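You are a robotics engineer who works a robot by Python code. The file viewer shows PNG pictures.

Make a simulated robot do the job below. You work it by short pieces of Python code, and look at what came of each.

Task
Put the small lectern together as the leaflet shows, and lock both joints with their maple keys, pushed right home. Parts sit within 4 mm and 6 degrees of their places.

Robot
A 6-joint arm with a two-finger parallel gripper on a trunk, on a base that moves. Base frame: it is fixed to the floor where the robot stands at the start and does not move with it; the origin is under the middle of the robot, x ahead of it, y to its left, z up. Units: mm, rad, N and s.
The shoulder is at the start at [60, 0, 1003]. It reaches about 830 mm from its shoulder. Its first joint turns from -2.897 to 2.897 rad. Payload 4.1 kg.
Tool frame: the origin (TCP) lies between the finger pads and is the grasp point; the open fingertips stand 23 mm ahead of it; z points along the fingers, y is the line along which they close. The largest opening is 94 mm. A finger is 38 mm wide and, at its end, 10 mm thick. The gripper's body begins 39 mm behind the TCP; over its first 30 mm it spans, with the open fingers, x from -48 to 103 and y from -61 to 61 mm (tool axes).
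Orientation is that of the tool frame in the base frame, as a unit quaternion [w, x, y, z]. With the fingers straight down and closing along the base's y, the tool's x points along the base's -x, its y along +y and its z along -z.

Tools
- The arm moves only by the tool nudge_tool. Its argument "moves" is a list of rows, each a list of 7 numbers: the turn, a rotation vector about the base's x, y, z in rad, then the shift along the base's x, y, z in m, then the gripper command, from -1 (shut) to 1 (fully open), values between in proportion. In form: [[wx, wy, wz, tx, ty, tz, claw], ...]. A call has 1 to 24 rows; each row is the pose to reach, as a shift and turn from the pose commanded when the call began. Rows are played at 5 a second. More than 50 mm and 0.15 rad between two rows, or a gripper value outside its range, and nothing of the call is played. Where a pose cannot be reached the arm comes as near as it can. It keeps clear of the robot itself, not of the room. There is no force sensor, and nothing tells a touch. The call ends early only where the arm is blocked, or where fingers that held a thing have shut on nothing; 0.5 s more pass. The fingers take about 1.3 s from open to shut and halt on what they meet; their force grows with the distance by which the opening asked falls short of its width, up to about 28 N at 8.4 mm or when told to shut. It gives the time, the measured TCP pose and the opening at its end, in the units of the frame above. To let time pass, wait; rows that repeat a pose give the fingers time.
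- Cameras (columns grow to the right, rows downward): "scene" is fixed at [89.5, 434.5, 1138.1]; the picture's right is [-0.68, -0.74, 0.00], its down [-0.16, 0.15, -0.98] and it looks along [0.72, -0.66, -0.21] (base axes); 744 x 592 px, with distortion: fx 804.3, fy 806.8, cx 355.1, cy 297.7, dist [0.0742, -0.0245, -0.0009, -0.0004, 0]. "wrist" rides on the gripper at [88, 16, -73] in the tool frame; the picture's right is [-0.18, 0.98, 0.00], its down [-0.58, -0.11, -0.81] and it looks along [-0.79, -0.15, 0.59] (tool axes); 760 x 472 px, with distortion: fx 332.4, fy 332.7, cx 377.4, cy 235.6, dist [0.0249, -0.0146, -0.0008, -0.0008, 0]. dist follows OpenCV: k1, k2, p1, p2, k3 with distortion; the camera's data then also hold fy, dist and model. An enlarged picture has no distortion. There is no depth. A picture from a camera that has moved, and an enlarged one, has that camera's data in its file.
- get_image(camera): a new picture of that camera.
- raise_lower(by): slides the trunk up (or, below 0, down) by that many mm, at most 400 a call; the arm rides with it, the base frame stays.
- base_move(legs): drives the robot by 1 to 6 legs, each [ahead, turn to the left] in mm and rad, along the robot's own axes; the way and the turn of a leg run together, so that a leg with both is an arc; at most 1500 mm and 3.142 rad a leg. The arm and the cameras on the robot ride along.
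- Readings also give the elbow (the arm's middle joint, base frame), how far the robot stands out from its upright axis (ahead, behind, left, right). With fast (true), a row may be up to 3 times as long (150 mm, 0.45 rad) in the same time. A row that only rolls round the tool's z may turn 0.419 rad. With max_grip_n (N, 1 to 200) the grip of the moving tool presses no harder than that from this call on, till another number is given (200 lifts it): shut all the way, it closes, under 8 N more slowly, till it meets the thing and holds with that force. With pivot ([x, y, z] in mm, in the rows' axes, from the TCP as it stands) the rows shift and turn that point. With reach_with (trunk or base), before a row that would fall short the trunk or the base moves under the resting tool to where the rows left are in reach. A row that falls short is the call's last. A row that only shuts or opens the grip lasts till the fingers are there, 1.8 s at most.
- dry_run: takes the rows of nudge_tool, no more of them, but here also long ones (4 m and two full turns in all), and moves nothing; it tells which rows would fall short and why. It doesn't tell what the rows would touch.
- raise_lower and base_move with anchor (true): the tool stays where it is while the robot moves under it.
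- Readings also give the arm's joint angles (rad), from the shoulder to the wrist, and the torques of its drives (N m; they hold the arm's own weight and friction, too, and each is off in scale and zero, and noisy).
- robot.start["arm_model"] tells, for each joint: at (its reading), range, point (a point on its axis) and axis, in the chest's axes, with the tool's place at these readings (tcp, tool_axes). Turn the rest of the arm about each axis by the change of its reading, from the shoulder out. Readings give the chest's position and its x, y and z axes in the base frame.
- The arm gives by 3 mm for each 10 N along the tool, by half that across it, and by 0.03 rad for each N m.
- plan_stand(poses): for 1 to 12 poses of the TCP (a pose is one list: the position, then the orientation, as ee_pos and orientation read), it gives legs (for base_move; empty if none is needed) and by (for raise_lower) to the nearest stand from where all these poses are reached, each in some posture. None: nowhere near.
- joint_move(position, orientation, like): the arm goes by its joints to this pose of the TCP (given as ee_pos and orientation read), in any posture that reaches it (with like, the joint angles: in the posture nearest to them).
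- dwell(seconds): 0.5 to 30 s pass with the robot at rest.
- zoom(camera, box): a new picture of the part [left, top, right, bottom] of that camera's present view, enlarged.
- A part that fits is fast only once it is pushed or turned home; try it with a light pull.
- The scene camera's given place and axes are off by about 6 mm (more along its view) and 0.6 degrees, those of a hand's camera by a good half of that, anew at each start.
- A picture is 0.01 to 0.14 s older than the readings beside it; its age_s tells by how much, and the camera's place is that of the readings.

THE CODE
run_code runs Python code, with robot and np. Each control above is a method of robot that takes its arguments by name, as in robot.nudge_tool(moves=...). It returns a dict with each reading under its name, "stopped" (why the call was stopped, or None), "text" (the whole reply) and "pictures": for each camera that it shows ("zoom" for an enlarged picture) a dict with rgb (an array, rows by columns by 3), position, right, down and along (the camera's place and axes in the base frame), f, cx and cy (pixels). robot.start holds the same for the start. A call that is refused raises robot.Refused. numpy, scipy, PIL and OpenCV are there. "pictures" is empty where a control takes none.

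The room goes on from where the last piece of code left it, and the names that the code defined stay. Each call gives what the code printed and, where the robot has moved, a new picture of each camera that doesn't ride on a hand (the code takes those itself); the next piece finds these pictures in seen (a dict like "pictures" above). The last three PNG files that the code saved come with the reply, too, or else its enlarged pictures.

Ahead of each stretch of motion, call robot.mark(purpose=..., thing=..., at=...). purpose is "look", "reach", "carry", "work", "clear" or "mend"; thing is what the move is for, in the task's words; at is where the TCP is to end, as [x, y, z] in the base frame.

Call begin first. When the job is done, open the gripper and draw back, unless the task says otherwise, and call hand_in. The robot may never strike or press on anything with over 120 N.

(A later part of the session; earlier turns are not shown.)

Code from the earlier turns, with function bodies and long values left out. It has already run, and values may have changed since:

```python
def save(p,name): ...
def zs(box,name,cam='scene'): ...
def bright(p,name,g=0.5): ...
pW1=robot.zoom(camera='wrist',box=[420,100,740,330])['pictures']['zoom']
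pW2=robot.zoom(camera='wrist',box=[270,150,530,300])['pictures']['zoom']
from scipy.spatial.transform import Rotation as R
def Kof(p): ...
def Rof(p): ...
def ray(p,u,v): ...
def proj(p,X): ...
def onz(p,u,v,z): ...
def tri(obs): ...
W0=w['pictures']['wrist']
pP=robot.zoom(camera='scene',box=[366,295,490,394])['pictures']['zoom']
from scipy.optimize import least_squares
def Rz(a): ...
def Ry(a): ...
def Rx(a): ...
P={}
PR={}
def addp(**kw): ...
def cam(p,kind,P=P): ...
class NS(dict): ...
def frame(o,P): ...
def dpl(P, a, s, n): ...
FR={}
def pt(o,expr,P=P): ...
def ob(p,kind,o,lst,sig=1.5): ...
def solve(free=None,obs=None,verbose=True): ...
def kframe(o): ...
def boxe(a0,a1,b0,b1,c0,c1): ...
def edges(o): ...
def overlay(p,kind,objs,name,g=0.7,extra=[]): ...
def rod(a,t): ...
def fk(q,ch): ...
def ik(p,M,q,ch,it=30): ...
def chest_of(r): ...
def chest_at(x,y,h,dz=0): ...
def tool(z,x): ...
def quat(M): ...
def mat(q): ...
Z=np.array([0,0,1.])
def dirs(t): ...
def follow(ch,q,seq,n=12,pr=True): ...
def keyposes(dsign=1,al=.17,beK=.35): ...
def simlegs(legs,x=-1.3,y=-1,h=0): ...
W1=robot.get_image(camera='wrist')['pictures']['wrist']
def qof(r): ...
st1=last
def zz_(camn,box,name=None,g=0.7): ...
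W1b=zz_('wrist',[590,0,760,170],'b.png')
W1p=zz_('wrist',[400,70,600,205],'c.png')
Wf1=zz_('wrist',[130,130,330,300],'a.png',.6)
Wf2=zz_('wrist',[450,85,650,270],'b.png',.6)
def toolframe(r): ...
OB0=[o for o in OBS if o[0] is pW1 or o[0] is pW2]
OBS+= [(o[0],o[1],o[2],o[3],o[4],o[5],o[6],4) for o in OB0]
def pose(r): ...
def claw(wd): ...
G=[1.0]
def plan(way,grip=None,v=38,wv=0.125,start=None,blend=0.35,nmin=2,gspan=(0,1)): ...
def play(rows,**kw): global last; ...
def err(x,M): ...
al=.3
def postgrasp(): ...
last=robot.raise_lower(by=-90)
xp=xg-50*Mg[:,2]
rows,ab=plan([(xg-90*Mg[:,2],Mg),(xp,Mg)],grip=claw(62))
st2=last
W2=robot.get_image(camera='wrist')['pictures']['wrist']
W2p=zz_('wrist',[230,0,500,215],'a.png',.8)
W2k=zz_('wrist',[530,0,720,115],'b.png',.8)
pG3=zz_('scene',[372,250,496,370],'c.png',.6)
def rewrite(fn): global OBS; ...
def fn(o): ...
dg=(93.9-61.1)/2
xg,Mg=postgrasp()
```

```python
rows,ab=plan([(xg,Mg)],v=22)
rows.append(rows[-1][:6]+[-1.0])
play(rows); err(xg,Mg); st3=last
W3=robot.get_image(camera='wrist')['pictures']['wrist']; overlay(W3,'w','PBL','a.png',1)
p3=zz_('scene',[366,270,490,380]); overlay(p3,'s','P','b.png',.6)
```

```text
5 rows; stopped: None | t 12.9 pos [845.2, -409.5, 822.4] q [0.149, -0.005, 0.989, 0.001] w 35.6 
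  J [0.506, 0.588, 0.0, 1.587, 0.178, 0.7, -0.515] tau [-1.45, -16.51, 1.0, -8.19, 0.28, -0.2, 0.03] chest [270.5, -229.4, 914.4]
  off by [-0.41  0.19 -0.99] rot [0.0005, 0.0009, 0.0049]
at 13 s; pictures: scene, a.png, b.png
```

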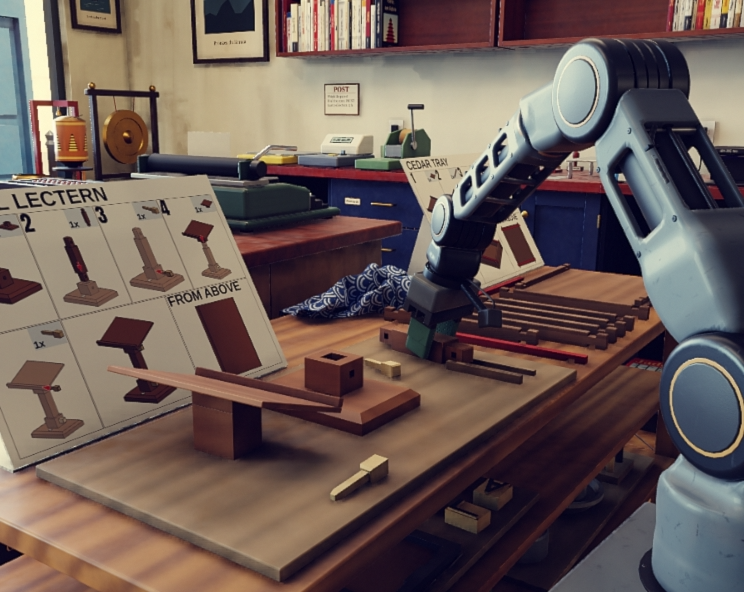

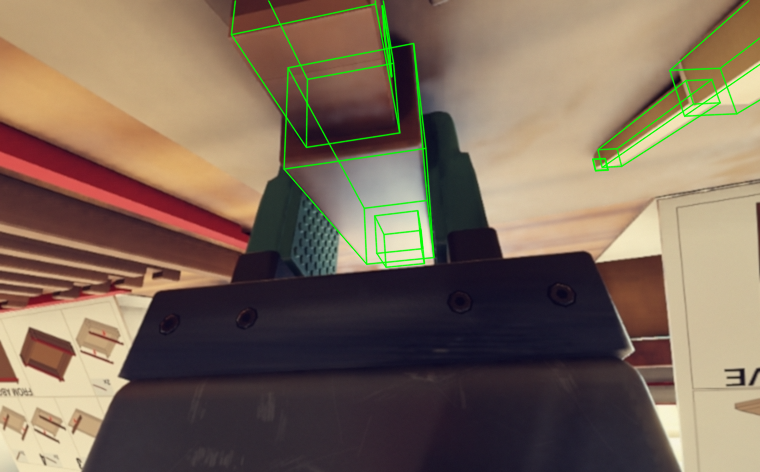

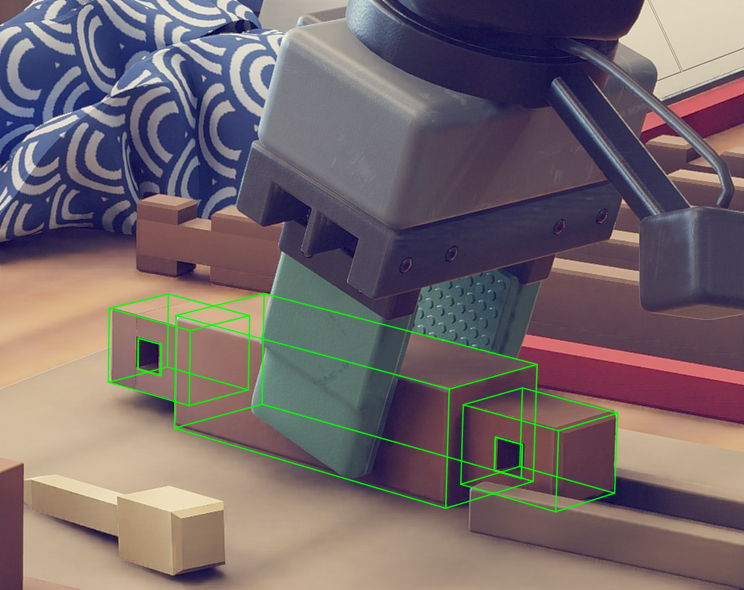

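```python
p=NS(P); xt,Mt=pose(last)
Mp=Rz(p.Pt); cp=np.array([p.Px,p.Py,p.zm+p.bh/2])
HM=Mt.T@Mp; Ht=Mt.T@(cp-xt); print(HM,Ht)
def post_target(gap):  # gap: height of shoulder above collar top
    p=NS(P); a,b=dirs(p.Bt); Mo=np.c_[-Z,a,-b]; co=np.array([p.Bx,p.By,p.zm+p.hc+p.bl+gap])
    M=Mo@HM.T; return co-M@Ht,M
x1,M1=post_target(33+10); a,b=dirs(p.Bt)
rows,ab=plan([(xt+Z*75,Mt),(x1+Z*28,M1),(x1,M1)])
for x,M in ab: print(x,x+M@(Ht+HM@[83,0,0]))
print(robot.dry_run(moves=rows)['text'])
follow(chest_of(last),qof(last),[('up',*ab[2]),('above',*ab[-3]),('end',*ab[-1]),('in',*post_target(0))])
```

```text
[[-0.96 -0.   -0.29]
 [-0.    1.    0.  ]
 [ 0.29  0.   -0.96]] [-7.49 -0.26 17.81]
[ 845.2  -409.5   841.03] [ 940.6  -409.19  826.21]
[ 845.16 -409.32  877.87] [ 940.55 -409.08  862.96]
[ 843.56 -402.67  899.49] [ 938.25 -404.97  880.81]
[ 840.35 -389.35  905.4 ] [ 932.97 -396.27  879.06]
[ 837.08 -375.79  910.79] [ 926.7  -386.74  876.57]
[ 833.82 -362.24  916.17] [ 919.55 -376.47  874.11]
[ 830.56 -348.69  921.55] [ 911.59 -365.41  871.8 ]
[ 827.29 -335.13  926.94] [ 902.89 -353.52  869.77]
[ 824.03 -321.58  932.32] [ 893.53 -340.78  868.11]
[ 820.77 -308.03  937.7 ] [ 883.6  -327.17  866.94]
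[ 817.5  -294.48  943.09] [ 873.21 -312.69  866.36]
[ 814.24 -280.92  948.47] [ 862.45 -297.36  866.45]
[ 810.98 -267.37  953.85] [ 851.44 -281.21  867.29]
[ 807.71 -253.82  959.24] [ 840.3  -264.27  868.96]
[ 804.45 -240.26  964.62] [ 829.14 -246.59  871.5 ]
[ 801.19 -226.71  970.  ] [ 818.09 -228.24  874.96]
[ 797.93 -213.16  975.39] [ 807.26 -209.29  879.37]
[ 794.66 -199.6   980.77] [ 796.76 -189.82  884.74]
[ 792.22 -189.46  975.42] [ 789.19 -174.96  880.02]
[ 792.22 -189.46  956.8 ] [ 789.19 -174.96  861.39]
every row is in reach
up         [ 0.49  0.54  1.43  0.14  0.95 -0.4 ] margin 0.99 err 0.000 min|q5| 0.72
above      [0.38 0.62 1.38 1.02 1.83 0.93] margin 0.16 err 0.000 min|q5| 1.10
end        [0.38 0.64 1.46 1.08 1.78 0.93] margin 0.18 err 0.000 min|q5| 1.78
in         [0.38 0.7  1.5  1.06 1.74 0.84] margin 0.23 err 0.000 min|q5| 1.74
at 13 s; pictures: scene
```

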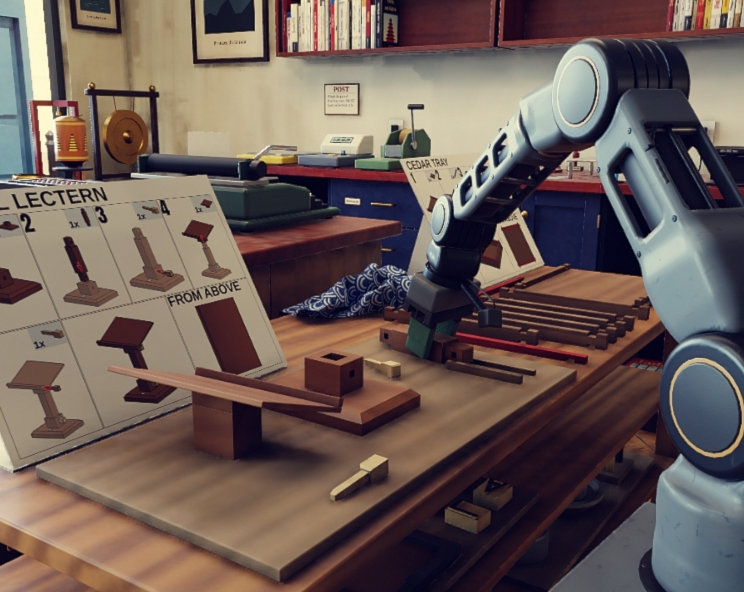

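```python
robot.mark(purpose='carry',thing='lectern post',at=post_target(0)[0].tolist())
play(rows); err(x1,M1); st4=last
def held(r,HM,Ht):
    x,M=pose(r); return M@HM,x+M@Ht
Mo,co=held(last,HM,Ht); ov=('P',(Mo,co-Mo@[0,0,P['bh']/2]))
W4=zz_('wrist',[230,90,560,300]); overlay(W4,'w',['B',ov],'a.png',1)
p4=zz_('scene',[275,290,399,400],'b.png',.6)
p4b=zz_('scene',[245,180,430,400]); overlay(p4b,'s',['B',ov],'c.png',.6)
```

```text
20 rows; stopped: None | t 17.4 pos [792.8, -188.2, 958.3] q [-0.458, 0.511, 0.62, 0.381] w 35.6 
  J [0.384, 0.595, 0.0, 1.513, 1.08, 1.78, 0.908] tau [-1.72, -17.07, 0.95, -7.43, 1.15, 0.9, 0.04] chest [270.4, -229.4, 914.4]
  off by [0.58 1.26 1.5 ] rot [0.0042, 0.0013, -0.0033]
at 17 s; pictures: scene, a.png, b.png, c.png
```

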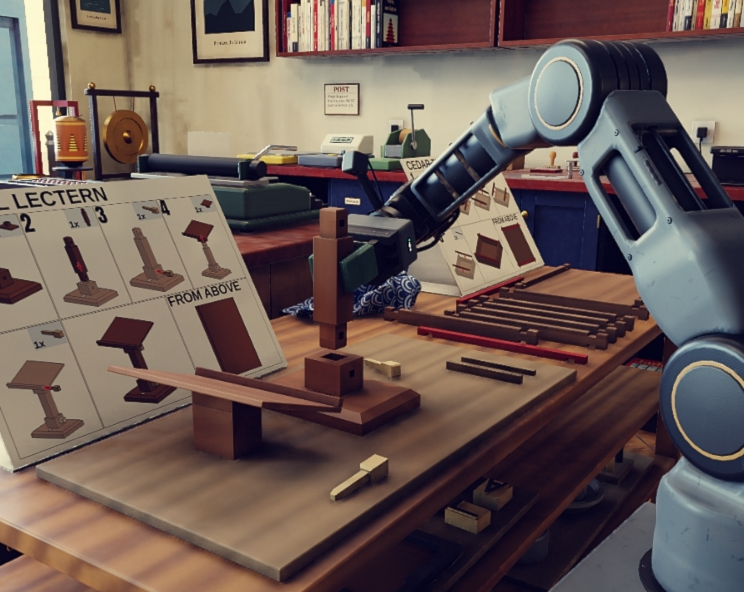

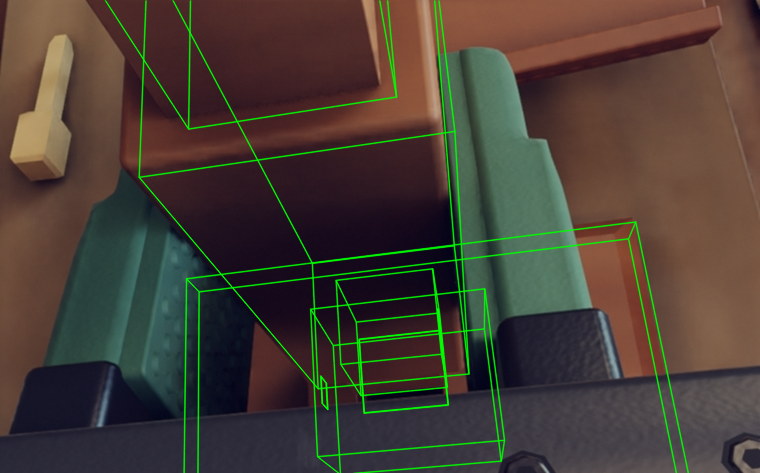

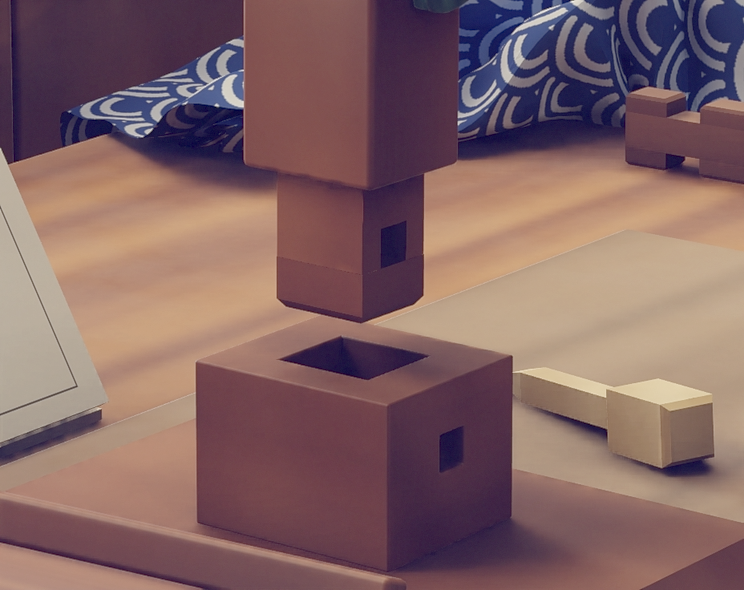

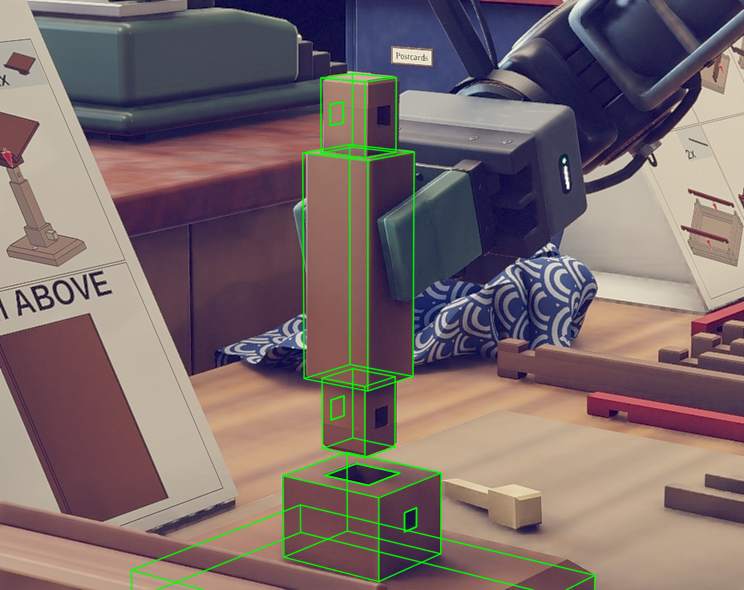

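```python
r=robot.get_image(camera='wrist'); print(r['text'])
W4f=r['pictures']['wrist']
# camera-in-tool from the start (robot at rest)
xs_,Ms_=pose(robot.start); CM=Ms_.T@Rof(W0); Ct=Ms_.T@(W0['position']-xs_); print(CM,Ct)
def toolfrompic(p):
    M=Rof(p)@CM.T; return p['position']-M@Ct,M
for pp,st in [(W1,st1),(W1b,st1),(W2,st2),(W2p,st2),(W3,st3),(W4,st4),(W4f,st4)]:
    x,M=toolfrompic(pp); a_,b_=pose(st); print(x-a_,np.round(R.from_matrix(M@b_.T).as_rotvec(),4).tolist())
W4b=zz_('wrist',[320,190,530,290],'a.png',.5)
W4c=zz_('wrist',[180,60,340,190],'b.png',.7)
save(W4f,'c.png')
```

```text
taken
[[-0.18 -0.58 -0.79]
 [ 0.98 -0.11 -0.15]
 [ 0.   -0.81  0.59]] [ 89.34  15.8  -72.02]
[2.97 2.54 0.15] [0.0, 0.0059, -0.0007]
[2.97 2.54 0.15] [0.0, 0.0059, -0.0007]
[2.41 1.4  0.87] [0.0015, 0.0005, 0.0014]
[2.41 1.4  0.87] [0.0015, 0.0005, 0.0014]
[1.45 0.97 0.77] [0.0026, 0.0046, -0.0005]
[ 0.63 -1.26 -0.33] [0.0016, -0.0007, -0.0021]
[ 0.63 -1.26 -0.33] [0.0016, -0.0007, -0.0021]
at 17 s; pictures: a.png, b.png, c.png
```

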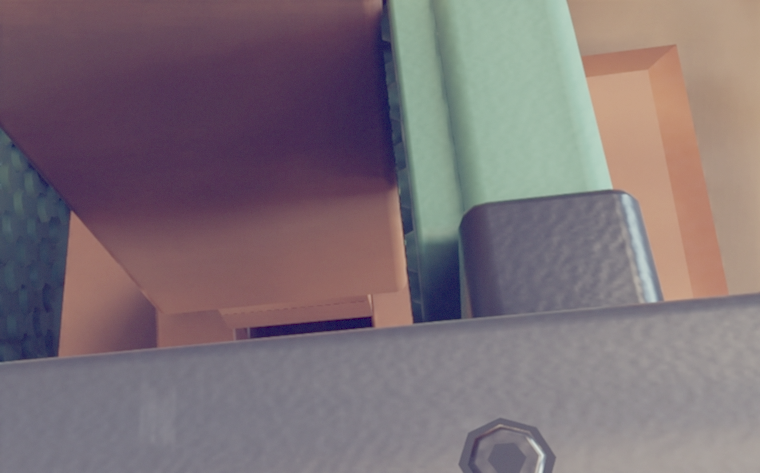

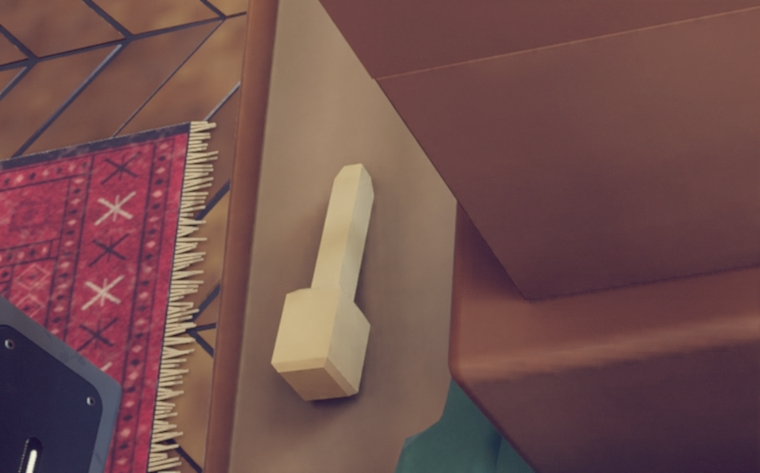

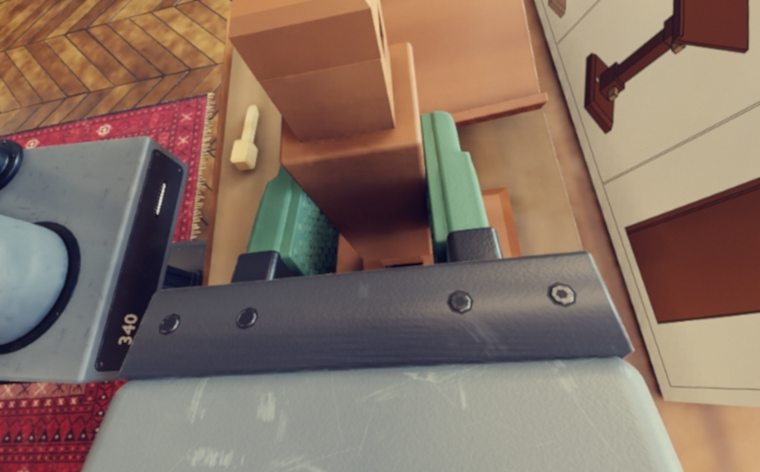

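```python
CTs=[];CMs=[]
for pp,st in [(W0,robot.start),(W1,st1),(W2,st2),(W3,st3),(W4f,st4)]:
    x,M=pose(st); CTs.append(M.T@(pp['position']-x)); CMs.append(M.T@Rof(pp))
print(np.array(CTs)); CM=R.from_matrix(CMs).mean().as_matrix(); Ct=np.array([88,16,-73.])*.6+.4*np.mean(CTs,0); print(Ct, np.round([R.from_matrix(m@CM.T).as_rotvec() for m in CMs],4).tolist())
STN={};PICST={}
def station(name,r,pics):
    x,M=pose(r); x2,M2=toolfrompic(pics[0]); x=(x+x2)/2; M=R.from_matrix([M,M2]).mean().as_matrix()
    for i in range(6): addp(**{f'{name}_{i}':(0,.6 if i<3 else .0018)})
    FR[name]=lambda P,x=x,M=M,n=name:(R.from_rotvec([P[n+'_3'],P[n+'_4'],P[n+'_5']]).as_matrix()@M,x+[P[n+'_0'],P[n+'_1'],P[n+'_2']])
    STN[name]=r
    for p_ in pics: p_['st']=name
def cam(p,kind,P=P):
    q=dict(p);k=kind
    if kind=='w' and 'st' in p:
        M,x=FR[p['st']](P); Rc=M@CM; pos=x+M@Ct
    else: Rc=Rof(p); pos=np.array(p['position'])
    t=np.array([P[k+'0'],P[k+'1'],P[k+'2']]); r=np.array([P[k+'3'],P[k+'4'],P[k+'5']])
    q['position']=pos+Rc@t; M=Rc@R.from_rotvec(r).as_matrix(); q['right'],q['down'],q['along']=M.T; q['R']=M; return q
def fproj(c,X):
    x=(X-c['position'])@c['R']; u,v=x[0]/x[2],x[1]/x[2]
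    if 'dist' in c:
        k1,k2,p1,p2,k3=c['dist']; r2=u*u+v*v; f=1+k1*r2+k2*r2*r2; u,v=u*f+2*p1*u*v+p2*(r2+2*u*u),v*f+p1*(r2+2*v*v)+2*p2*u*v
    return np.array([c['f']*u+c['cx'],c.get('fy',c['f'])*v+c['cy']])
def solve(free=None,obs=None,show=None):
    obs=OBS if obs is None else obs
    names=list(P) if free is None else free
    def res(x):
        Q=dict(P);Q.update(zip(names,x)); out=[];cc={};ff={}; env=dict(Q); env['dpl']=lambda a,s,n:dpl(Q,a,s,n)
        for p,kind,o,c,e,u,v,s in obs:
            if id(p) not in cc: cc[id(p)]=cam(p,kind,Q)
            if o not in ff: ff[o]=FR[o](Q) if o in FR else frame(o,Q)
            M,t=ff[o]; X=np.array(eval(c,env),float)
            if X.ndim==1: out+=list((fproj(cc[id(p)],M@X+t)-[u,v])/s)
            else:
                A,B=[fproj(cc[id(p)],M@xx+t) for xx in X]; d=(B-A)/np.linalg.norm(B-A); out+=[((A[0]-u)*d[1]-(A[1]-v)*d[0])/s,0]
        out+=[(Q[k]-PR[k][0])/PR[k][1] for k in names]
        return np.array(out)
    r=least_squares(res,[P[k] for k in names],x_scale='jac',loss='soft_l1',f_scale=2,max_nfev=15)
    P.update(zip(names,r.x)); sd=np.sqrt(np.diag(np.linalg.pinv(r.jac.T@r.jac)))
    print('; '.join(f"{k}={P[k]:.4g}±{s:.1g}" for k,s in zip(names,sd) if (show is None and '_' not in k) or (show and any(k.startswith(z) for z in show))))
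    e=r.fun[:2*len(obs)].reshape(-1,2); print('rms',np.sqrt((e**2).mean()))
    for o_,ee in zip(obs,e):
        if np.linalg.norm(ee)>2.5: print('  big',o_[1],o_[2],o_[4],o_[5:7],ee*o_[7])
station('T0',robot.start,[W0,pW1,pW2]); station('T1',st1,[W1,W1b,W1p,Wf1,Wf2]); station('T2',st2,[W2,W2p,W2k]); station('T4',st4,[W4f,W4,W4b,W4c])
def freeobj(name,M,t,sp=5,sr=.05):
    for i in range(6): addp(**{f'{name}_{i}':(0,sp if i<3 else sr)})
    FR[name]=lambda P,x=t,M=M,n=name:(R.from_rotvec([P[n+'_3'],P[n+'_4'],P[n+'_5']]).as_matrix()@M,x+[P[n+'_0'],P[n+'_1'],P[n+'_2']])
# upright post frame: a (hole axis), b, z ; origin at body centre
freeobj('U4',Rz(P['Bt']),co)
ob(p4,'s','U4',[('bw,bh/2,-bl',244,164),('-bw,bh/2,-bl',371,191),('-bw,-bh/2,-bl',457,163),('tw,th,-bl-tl-tl2+tch',277,299),('-tw,th,-bl-tl-tl2+tch',362,317),('-tw,-th,-bl-tl-tl2+tch',423,295),
 ('-tw,phs,-bl-ph-ph2+phs',381,227),('-tw,-phs,-bl-ph-ph2+phs',406,220),('-tw,-phs,-bl-ph-ph2-phs',406,259),('-tw,phs,-bl-ph-ph2-phs',381,269)])
ob(p4,'s','B',[('-ca,cb,hc',388,405),('ca,cb,hc',196,361),('-ca,-cb,hc',513,355),('-ma,mb,hc',366,379),('ma,mb,hc',279,360),('ma,-mb,hc',341,337),('-ma,-mb,hc',429,355)])
ob(p4b,'s','U4',[('bw,bh/2,bl',304,153),('-bw,bh/2,bl',369,160),('-bw,-bh/2,bl',414,152)],1.5)
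ob(W4b,'w','U4',[('-bw,-bh/2,-bl',160,316),('bw,-bh/2,-bl',406,290),('-tw,-th,-bl-tl-tl2+tch',226,329),('tw,-th,-bl-tl-tl2+tch',371,316)],2)
ob(W4,'w','U4',[('-tw,-th,bl',171,116),('tw,-th,bl',380,85),('-bw,-bh/2,bl',121,164),('bw,-bh/2,bl',437,119)],2)
ob(W4f,'w','U4',[('bw,bh/2,bl',412,42),('-tw,-th,bl+tl-tch',228,36),('tw,-th,bl+tl-tch',370,5)],1.5)
ob(W4b,'w','B',[('pa,pb,h1',676,44),('pa-ci,pb-ci,h2',648,69),('(ca,-cb,hc),(ca,cb,hc)',411,310),('(ma,-mb,hc),(ma,mb,hc)',373,310),('(-ma,-mb,hc),(-ma,mb,hc)',234,334),('(-ca,-cb,hc),(-ca,cb,hc)',158,335)],1.5)
ob(W4c,'w','K',[('-kl+kc,kw,kh',271,363),('-kl+kc,-kw,kh',329,358),('-kc,kw,kh',286,293),('-kc,-kw,kh',341,289),('-kc,-kw,-kh',371,326),('-kl,kw-kci,kh-kci',279,372),('-kl,-kw+kci,kh-kci',324,368),('-kl,kw-kci,-kh+kci',306,401),('-kl,-kw+kci,-kh+kci',349,397),('kL,kts,kts',345,166),('kL,-kts,kts',361,164)])
ob(W4,'w','D',[('dpl(dW,-dLo+lw,lh)',718,6),('dpl(dW,-dLo,-dt)',713,41)],2.5)
solve()
def rel(o):
    M,t=FR[o](P); MB,tB=frame('B',P); return MB.T@M,MB.T@(t-tB)
M,t=rel('U4'); print('centre',t,'tip',t+M@[0,0,-83],'rot',np.round(R.from_matrix(M).as_rotvec(),4).tolist())
for n in STN: print(n,FR[n](P)[1]-pose(STN[n])[0],np.round(R.from_matrix(FR[n](P)[0]@pose(STN[n])[1].T).as_rotvec(),4).tolist())
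```

```text
[[ 89.34  15.8  -72.02]
 [ 85.65  17.96 -72.7 ]
 [ 86.76  16.98 -72.21]
 [ 87.38  16.69 -72.77]
 [ 88.53  15.98 -73.39]]
[ 87.81  16.27 -72.85] [[0.0015, -0.0025, -0.0001], [0.0007, 0.0034, 0.0005], [-0.0004, -0.002, -0.001], [-0.0009, 0.0021, 0.0011], [-0.0009, -0.001, -0.0005]]
s0=-1.178±2; s1=1.984±1; s2=6.202±2; s3=-0.008259±0.0007; s4=-0.0009348±0.002; s5=-0.003461±0.001; w0=1.311±0.2; w1=2.805±0.4; w2=-0.651±0.5; w3=-0.00234±0.001; w4=-0.004227±0.001; w5=-3.141e-06±0.001; zm=791.9±0.7; Bx=789.2±0.5; By=-173.9±0.6; Bt=0.1932±0.002; ca=26.61±0.1; cb=22.88±0.1; hc=60.27±0.2; h2=22.38±0.2; h1=14.28±0.2; pa=85.16±0.2; pb=59.76±0.2; ci=8.794±0.2; ma=12.34±0.1; mb=11.32±0.1; hh=44.36±0.2; hs=4.387±0.1; Px=858.2±0.5; Py=-408.5±0.4; Pt=0.006658±0.003; bl=49.69±0.2; bw=17.67±0.1; bh=31.88±0.2; tw=11.96±0.1; tl=32.57±0.2; tch=2±0.01; ph=16.09±0.4; phs=4.542±0.1; Dx=768.6±0.7; Dy=-8.353±0.9; Dt=0.2653±0.004; da=27.01±0.3; db=22.67±0.3; dh=50.18±0.4; dW=100.2±0.5; dHi=69.15±0.6; dLo=69.13±0.8; dz=66.94±0.4; ds=0.3452±0.003; dt=5.348±0.4; lh=9.296±0.5; lw=6.869±0.8; Mx=607.7±1; My=-209.8±1; Mt=0.1987±0.003; mL=308.6±1; mD=317.8±2; Kx=610.5±0.7; Ky=-57.53±0.9; Kt=1.719±0.004; Kp=0.08741±0.003; Lx=836.6±0.5; Ly=-306.5±0.5; Lt=-0.1664±0.003; Lp=0.08668±0.003; kw=8.029±0.07; kh=7.954±0.07; kl=28.36±0.3; kc=2.739±0.2; kci=1.71±0.1; ks=4.096±0.1; kL=48.1±0.2; ktl=6.075±0.2; kts=2.732±0.07; gx=18.67±0.1; gy=48.08±0.2; gz=23.27±0.4; gz0=-28.87±0.5; th=10.82±0.2; tl2=0.0293±0.3; tw2=0.1636±0.3; th2=0.4294±0.4; ph2=0.3107±0.4; ks2=-0.1069±0.1
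rms 1.4466158697421276
  big w B (ca,-cb,hc),(ca,cb,hc) (411, 310) [-39.84   0.  ]
centre [  0.92   0.03 154.45] tip [ 1.02 -0.02 71.45] rot [-0.0005, -0.0012, -0.0086]
T0 [-0.72 -0.28 -0.36] [-0.0006, -0.0009, -0.0]
T1 [ 0.78  0.85 -0.28] [-0.0008, 0.0007, -0.0002]
T2 [ 0.62  0.5  -0.09] [0.0, -0.0002, 0.001]
T4 [ 0.03 -0.25  0.63] [0.0002, 0.0004, -0.0005]
at 17 s; pictures: none, as the robot has not moved
```

```python
OBS=[o for o in OBS if o[4]!='(ca,-cb,hc),(ca,cb,hc)']
solve(show=['B'])
M,t=rel('U4'); tip=t+M@[0,0,-83]; rv=R.from_matrix(M).as_rotvec(); print(tip,rv)
a,b=dirs(P['Bt']); cor=-(tip[0]*a+tip[1]*b); drop=t[2]-P['bl']-P['hc']; print(drop)
def row(d,rv=(0,0,0),g=None): return [*map(float,rv),*map(float,np.array(d)/1000),float(G[0] if g is None else g)]
rz=[0,0,-rv[2]]
rows=[row(cor-Z*d,rz) for d in (3,7,11,15,20,27,34,40,drop,drop+1.5)]
play(rows); st5=last; print(pose(last)[0]-pose(st4)[0])
p5=zz_('scene',[275,290,399,400],'a.png',.6)
W5=robot.get_image(camera='wrist')['pictures']['wrist']; save(W5,'b.png')
```

```text
Bx=789.4±0.5; By=-173.8±0.6; Bt=0.1935±0.002
rms 0.6396833131294284
[ 0.87  0.08 71.5 ] [-0.   -0.   -0.01]
44.535256081427256
10 rows; stopped: None | t 19.7 pos [792.1, -189.3, 913.5] q [-0.462, 0.506, 0.622, 0.378] w 35.6 
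  J [0.384, 0.67, 0.0, 1.534, 1.056, 1.745, 0.819] tau [-0.43, -12.4, 0.9, -5.52, -0.05, -0.28, -0.12] chest [270.1, -229.3, 914.6]
[ -0.7  -1.1 -44.8]
at 20 s; pictures: scene, a.png, b.png
```

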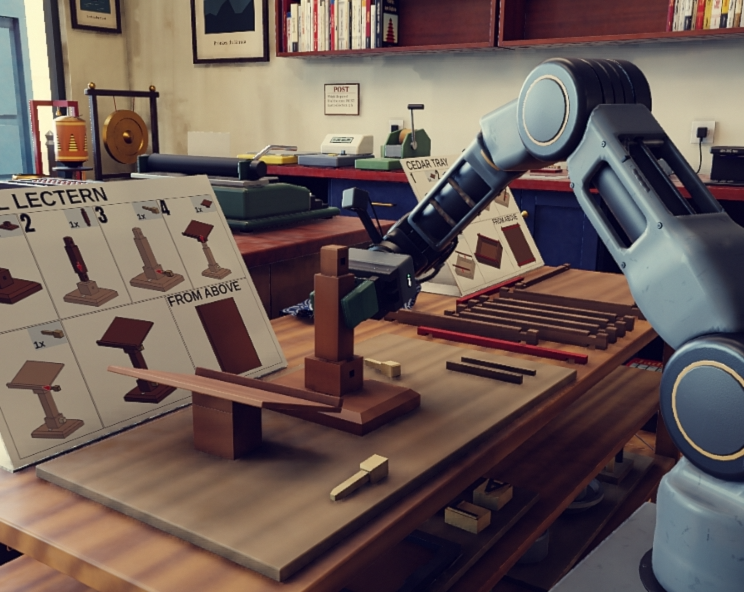

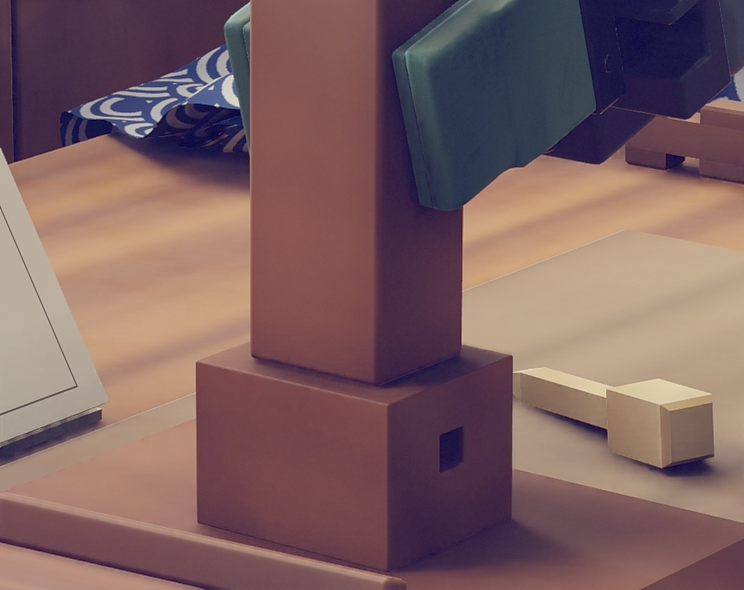

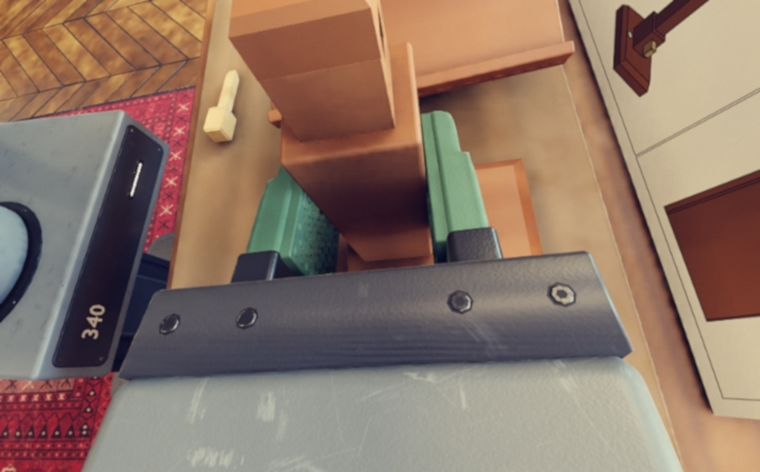

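```python
c5=cam(p5,'s'); print([fproj(c5,pt('B',e)) for e in ('-bw,bh/2,hc','bw,bh/2,hc','-bw,-bh/2,hc')])
be=.42
def keyrel(be,fw,up): return tool([np.sin(be),0,-np.cos(be)],[-1,0,0]),np.array([fw,0,up])
KM,Kt_=keyrel(be,-29.5,20.0)
def keygrasp(o):
    M,t=FR[o](P); return t+M@Kt_,M@KM
xg,Mg=keygrasp('L'); print(xg,(xg+Mg@[19,0,23])[2]-P['zm'])
x,M=pose(last)
robot.mark(purpose='clear',thing='lectern post',at=(x-60*M[:,2]).tolist())
play([row([0,0,0],g=claw(52))])
xp=xg-35*Mg[:,2]
rows,ab=plan([(x-62*M[:,2],M),(xg-70*Mg[:,2],Mg),(xp,Mg)],grip=claw(38),gspan=(.3,.8))
print(robot.dry_run(moves=rows)['text'])
robot.mark(purpose='reach',thing='maple key for the lower joint',at=xg.tolist())
play(rows); err(xp,Mg); st6=last
W6=robot.get_image(camera='wrist')['pictures']['wrist']; W6k=zz_('wrist',[290,0,490,180],'b.png',.9); station('T6',st6,[W6,W6k]); overlay(W6,'w','BL','a.png',1)
p6=zz_('scene',[318,290,442,400],'c.png',.6)
```

```text
[array([373.76, 389.63]), array([247.25, 360.81]), array([461.11, 355.11])]
[ 809.45 -301.88  822.27] 2.4762428288377123
1 rows; stopped: None | t 20.5 pos [792.2, -190.0, 912.1] q [-0.46, 0.507, 0.624, 0.377] w 51.4 
  J [0.384, 0.67, 0.0, 1.539, 1.052, 1.74, 0.813] tau [-1.66, -17.01, 1.27, -6.5, 0.97, 0.91, -0.01] chest [270.5, -229.4, 914.2]
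every row is in reach
19 rows; stopped: None | t 24.8 pos [797.7, -299.6, 854.4] q [0.165, 0.081, 0.983, -0.014] w 39.6 
  J [0.284, 0.311, 0.0, 1.923, -0.005, 0.576, 0.005] tau [-1.28, -13.03, 0.98, -8.07, 0.29, -0.18, -0.01] chest [270.4, -229.4, 914.4]
  off by [-0.45  0.39 -0.94] rot [-0.0006, 0.001, 0.0017]
at 25 s; pictures: scene, b.png, a.png, c.png
```

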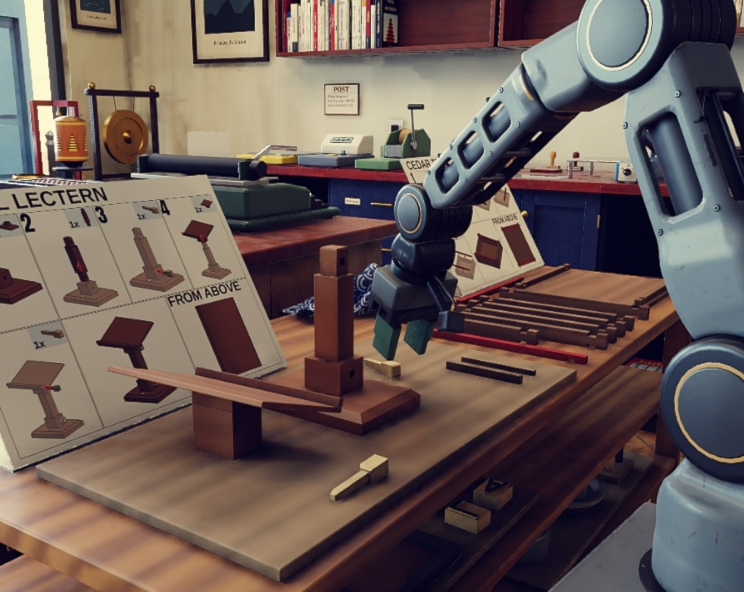

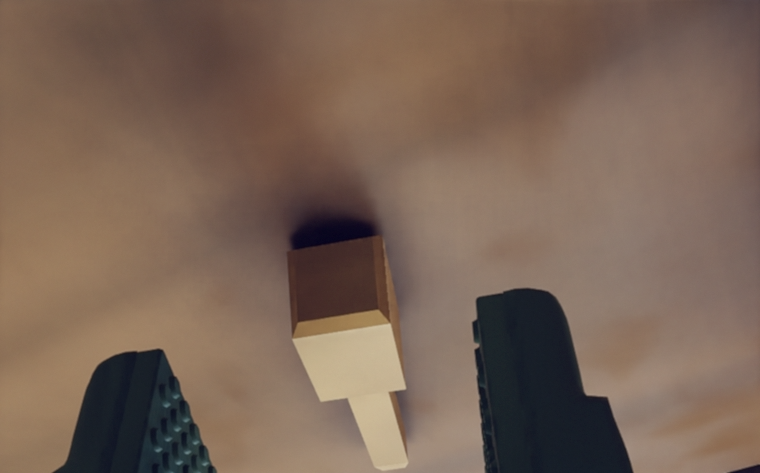

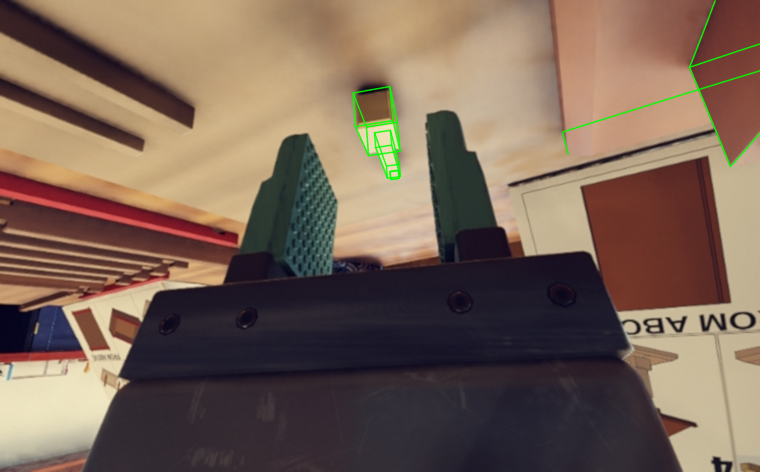

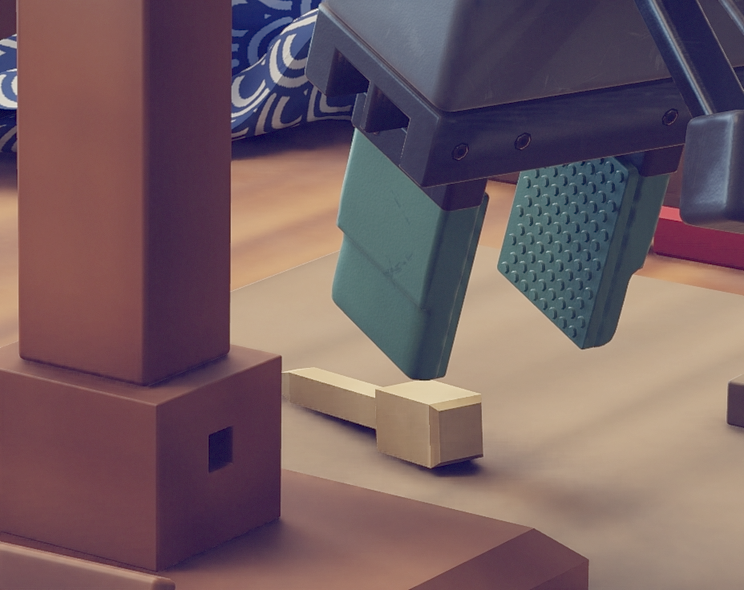

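```python
dg=(93.9-39.6)/2
ob(W6k,'w','L',[('-kl+kc,-kw,kh',292,339),('-kl+kc,kw,kh',391,323),('-kc,kw,kh',406,390),('-kc,-kw,kh',320,402),('-kl,-kw+kci,kh-kci',298,321),('-kl,kw-kci,kh-kci',379,309),('-kl+kc,-kw,-kh',287,251),('-kl+kc,kw,-kh',383,236),('kL-ktl,-ks,ks+ks2',374,467),('kL-ktl,ks,ks+ks2',408,463)])
ob(W6k,'w','T6',[(f'gx,-gy+{dg},gz',161,348),(f'gx,gy-{dg},gz',476,297)],2)
ob(p6,'s','T6',[(f'-gx,-gy+{dg},gz',497,268),(f'gx,-gy+{dg},gz',583,350)],2)
ob(W6,'w','B',[('ca,-cb,h2',690,68),('ca,-cb,hc',731,166)],1.5)
solve(show=['L','zm','B','w','T6'])
xg,Mg=keygrasp('L'); Mn,xn=FR['T6'](P); print(xg,xn)
rows,ab=plan([(xg,Mg)],v=16,start=(xn,Mn))
rows.append(rows[-1][:6]+[-1.0])
play(rows); err(xg,Mg); st7=last
W7=zz_('wrist',[280,90,520,280]); overlay(W7,'w','L','a.png',1)
p7=zz_('scene',[318,300,442,410]); overlay(p7,'s','L','b.png',.6)
```

```text
w0=1.27±0.2; w1=2.739±0.4; w2=-0.5301±0.4; w3=-0.00228±0.001; w4=-0.003911±0.001; w5=0.0002105±0.001; zm=791.9±0.6; Bx=789.4±0.4; By=-173.8±0.5; Bt=0.1934±0.002; Lx=836.6±0.5; Ly=-306.3±0.4; Lt=-0.1665±0.003; Lp=0.086±0.003; T6_0=-0.1105±0.4; T6_1=-0.2035±0.4; T6_2=-0.2039±0.4; T6_3=-3.985e-05±0.002; T6_4=0.0002607±0.002; T6_5=-8.317e-06±0.002
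rms 0.6303544015503394
[ 809.36 -301.73  822.31] [ 798.03 -299.7   853.7 ]
5 rows; stopped: None | t 26.8 pos [809.3, -301.9, 824.1] q [0.167, 0.082, 0.982, -0.011] w 14.8 
  J [0.288, 0.391, 0.0, 1.908, 0.01, 0.506, -0.009] tau [-1.69, -13.6, 1.01, -7.68, 0.21, -0.19, 0.0] chest [270.5, -229.4, 914.4]
  off by [-0.06 -0.17  1.79] rot [0.0053, -0.0033, 0.0008]
at 27 s; pictures: scene, a.png, b.png
```

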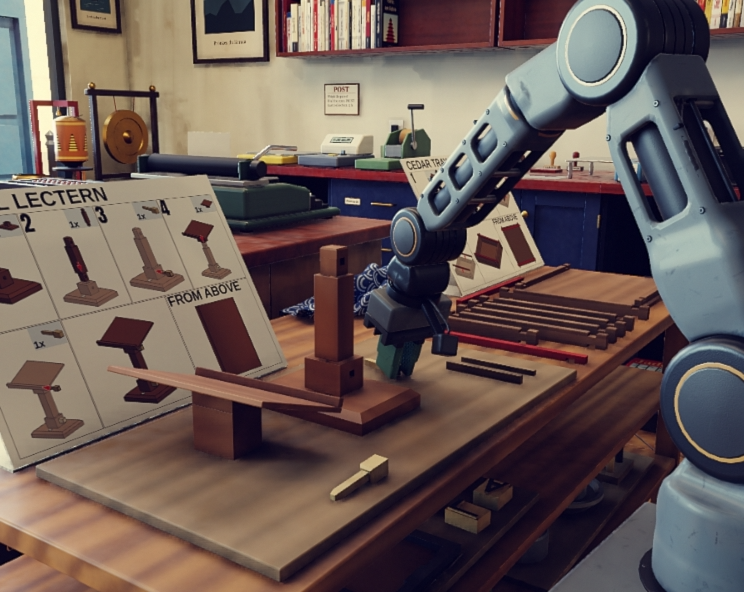

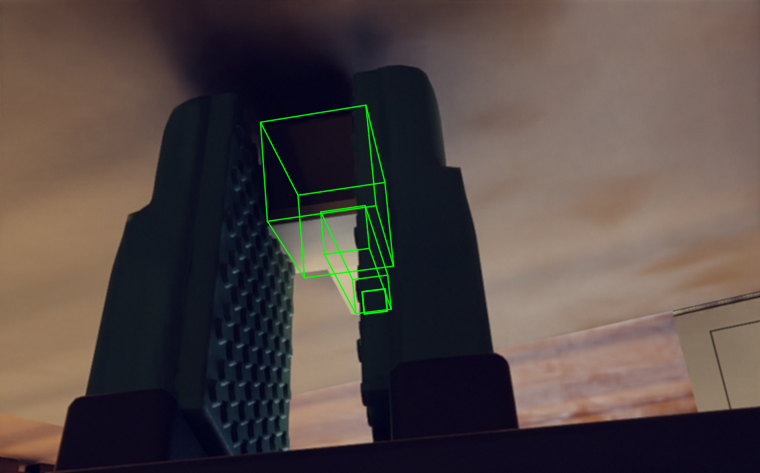

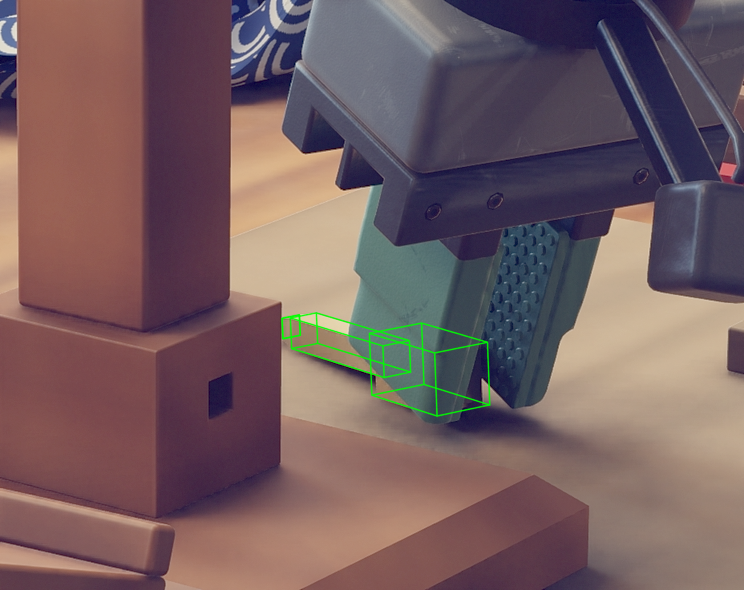

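```python
station('T7',st7,[W7]); Mt,xt=FR['T7'](P); Mk,tk=FR['L'](P)
HM=Mt.T@Mk; Ht=Mt.T@(tk-xt); print(HM,Ht)
ang=np.arctan2(HM[2,0],-HM[0,0]); HM=keyrel(ang,0,0)[0].T; Ht[1]=0; print(ang,HM)
def key_target(gap,h):  # gap: head's front from the collar's face
    p=NS(P); a,b=dirs(p.Bt); Mo=Rz(p.Bt); co=np.array([p.Bx,p.By,p.zm+h])-a*(p.ca+gap)
    M=Mo@HM.T; return co-M@Ht,M
x1,M1=key_target(55,P['hh']); a,b=dirs(P['Bt'])
Mm=R.from_matrix([Mt,M1]).mean().as_matrix()
rows,ab=plan([(xt+Z*42-a*15,Mt),(x1-a*22-b*25+Z*3,M1),(x1-a*14,M1),(x1,M1)],start=(xt,Mt),v=30)
MB,tB=frame('B',P)
for x,M in ab: print(MB.T@(x-tB),MB.T@(x+M@(Ht+HM@[48,0,0])-tB))
print(robot.dry_run(moves=rows)['text'])
robot.mark(purpose='carry',thing='maple key for the lower joint',at=key_target(0,P['hh'])[0].tolist())
play(rows); err(x1,M1); st8=last
W8=robot.get_image(camera='wrist')['pictures']['wrist']; W8k=zz_('wrist',[310,130,470,240],'b.png',.55); station('T8',st8,[W8,W8k]); overlay(W8,'w','B','a.png',.7)
p8=zz_('scene',[310,330,434,429],'c.png',.6)
```

```text
[[-0.91  0.   -0.41]
 [-0.    1.    0.01]
 [ 0.41  0.01 -0.91]] [-18.65   0.41  32.18]
0.42346005619744004 [[-0.91  0.   -0.41]
 [ 0.    1.    0.  ]
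 [ 0.41  0.   -0.91]]
[ -10.79 -129.74   46.24] [  60.48 -156.35   17.94]
[ -22.45 -127.     70.48] [  49.13 -152.95   42.34]
[ -42.9  -109.25   73.16] [  30.52 -130.89   46.14]
[-64.84 -88.94  72.17] [  10.34 -105.52   46.44]
[-86.78 -68.64  71.18] [-10.22 -80.03  46.75]
[-108.72  -48.33   70.19] [-31.16 -54.45  47.05]
[-130.02  -27.86   69.15] [-51.86 -28.76  47.27]
[-125.67   -1.66   66.26] [-47.44  -1.66  44.59]
[-111.93   -0.     66.06] [-33.71   0.    44.39]
every row is in reach
9 rows; stopped: None | t 29.1 pos [680.0, -193.0, 858.5] q [0.209, -0.09, 0.974, 0.019] w 14.7 
  J [0.066, -0.077, 0.0, 2.414, 0.133, 0.389, -0.239] tau [-1.39, -7.18, 1.1, -7.31, 0.35, -0.44, 0.0] chest [270.3, -229.4, 914.4]
  off by [0.44 2.27 0.57] rot [-0.0007, 0.0006, -0.0093]
at 29 s; pictures: scene, b.png, a.png, c.png
```

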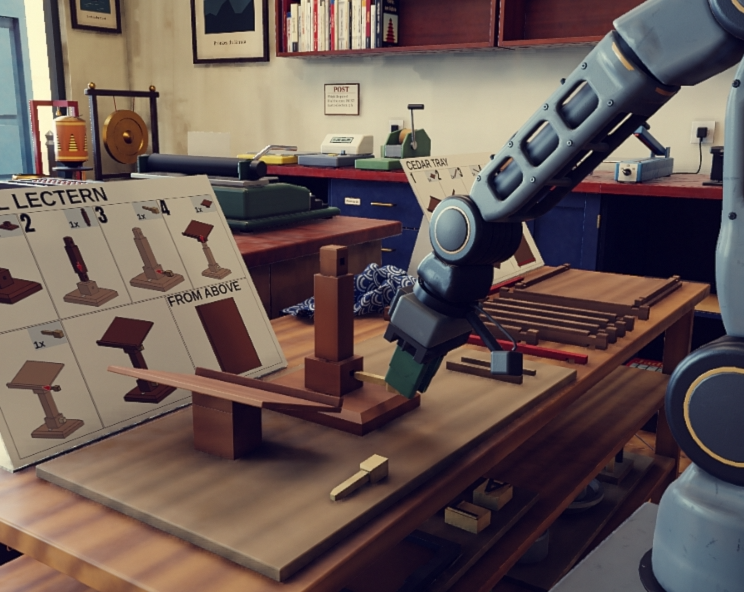

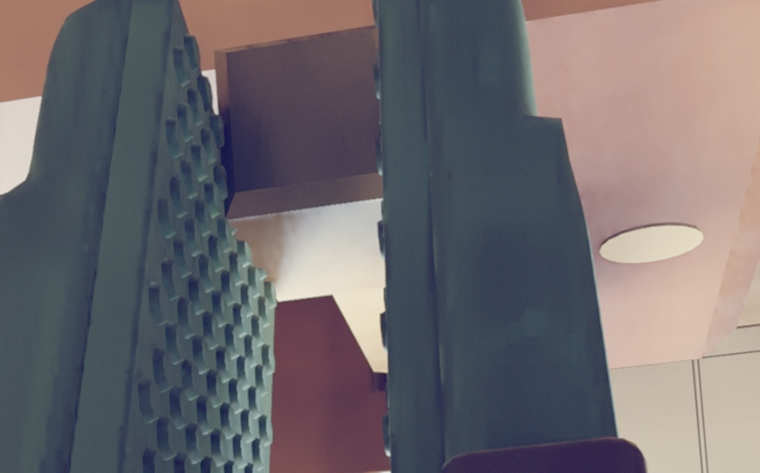

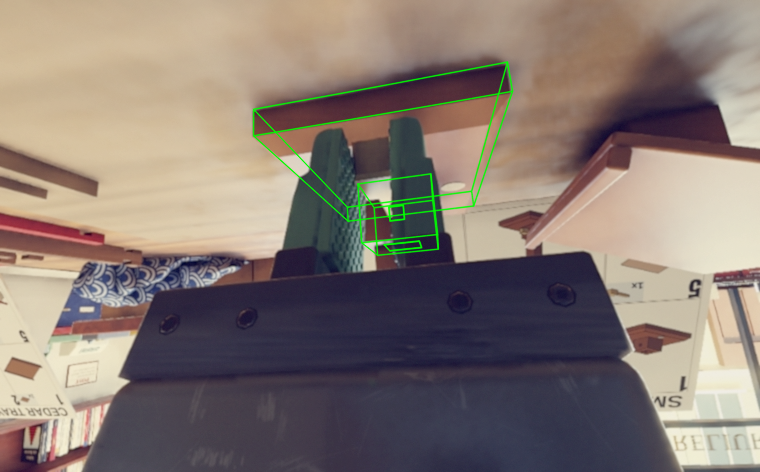

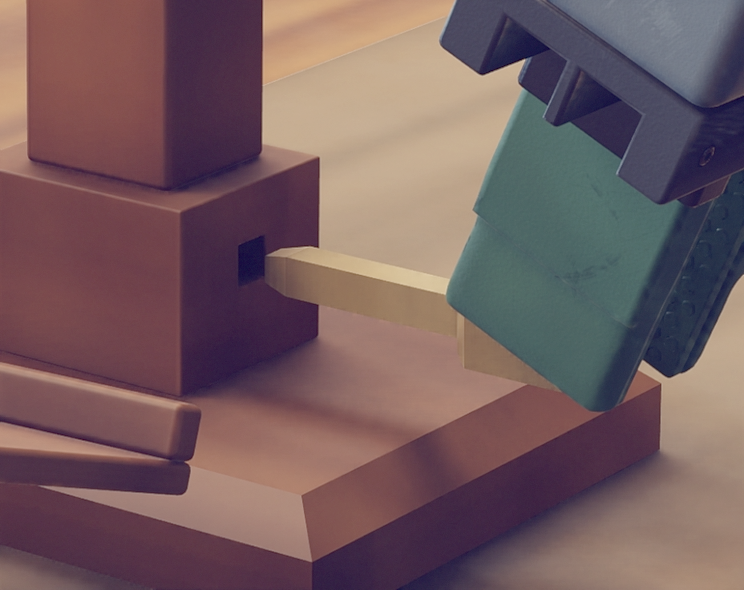

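```python
p8b=zz_('scene',[342,355,404,404],'a.png',.6)
W8b=zz_('wrist',[240,50,530,225],'b.png',.7)
W8c=zz_('wrist',[365,188,425,225],'c.png',.5)
```

```text
at 29 s; pictures: a.png, b.png, c.png
```

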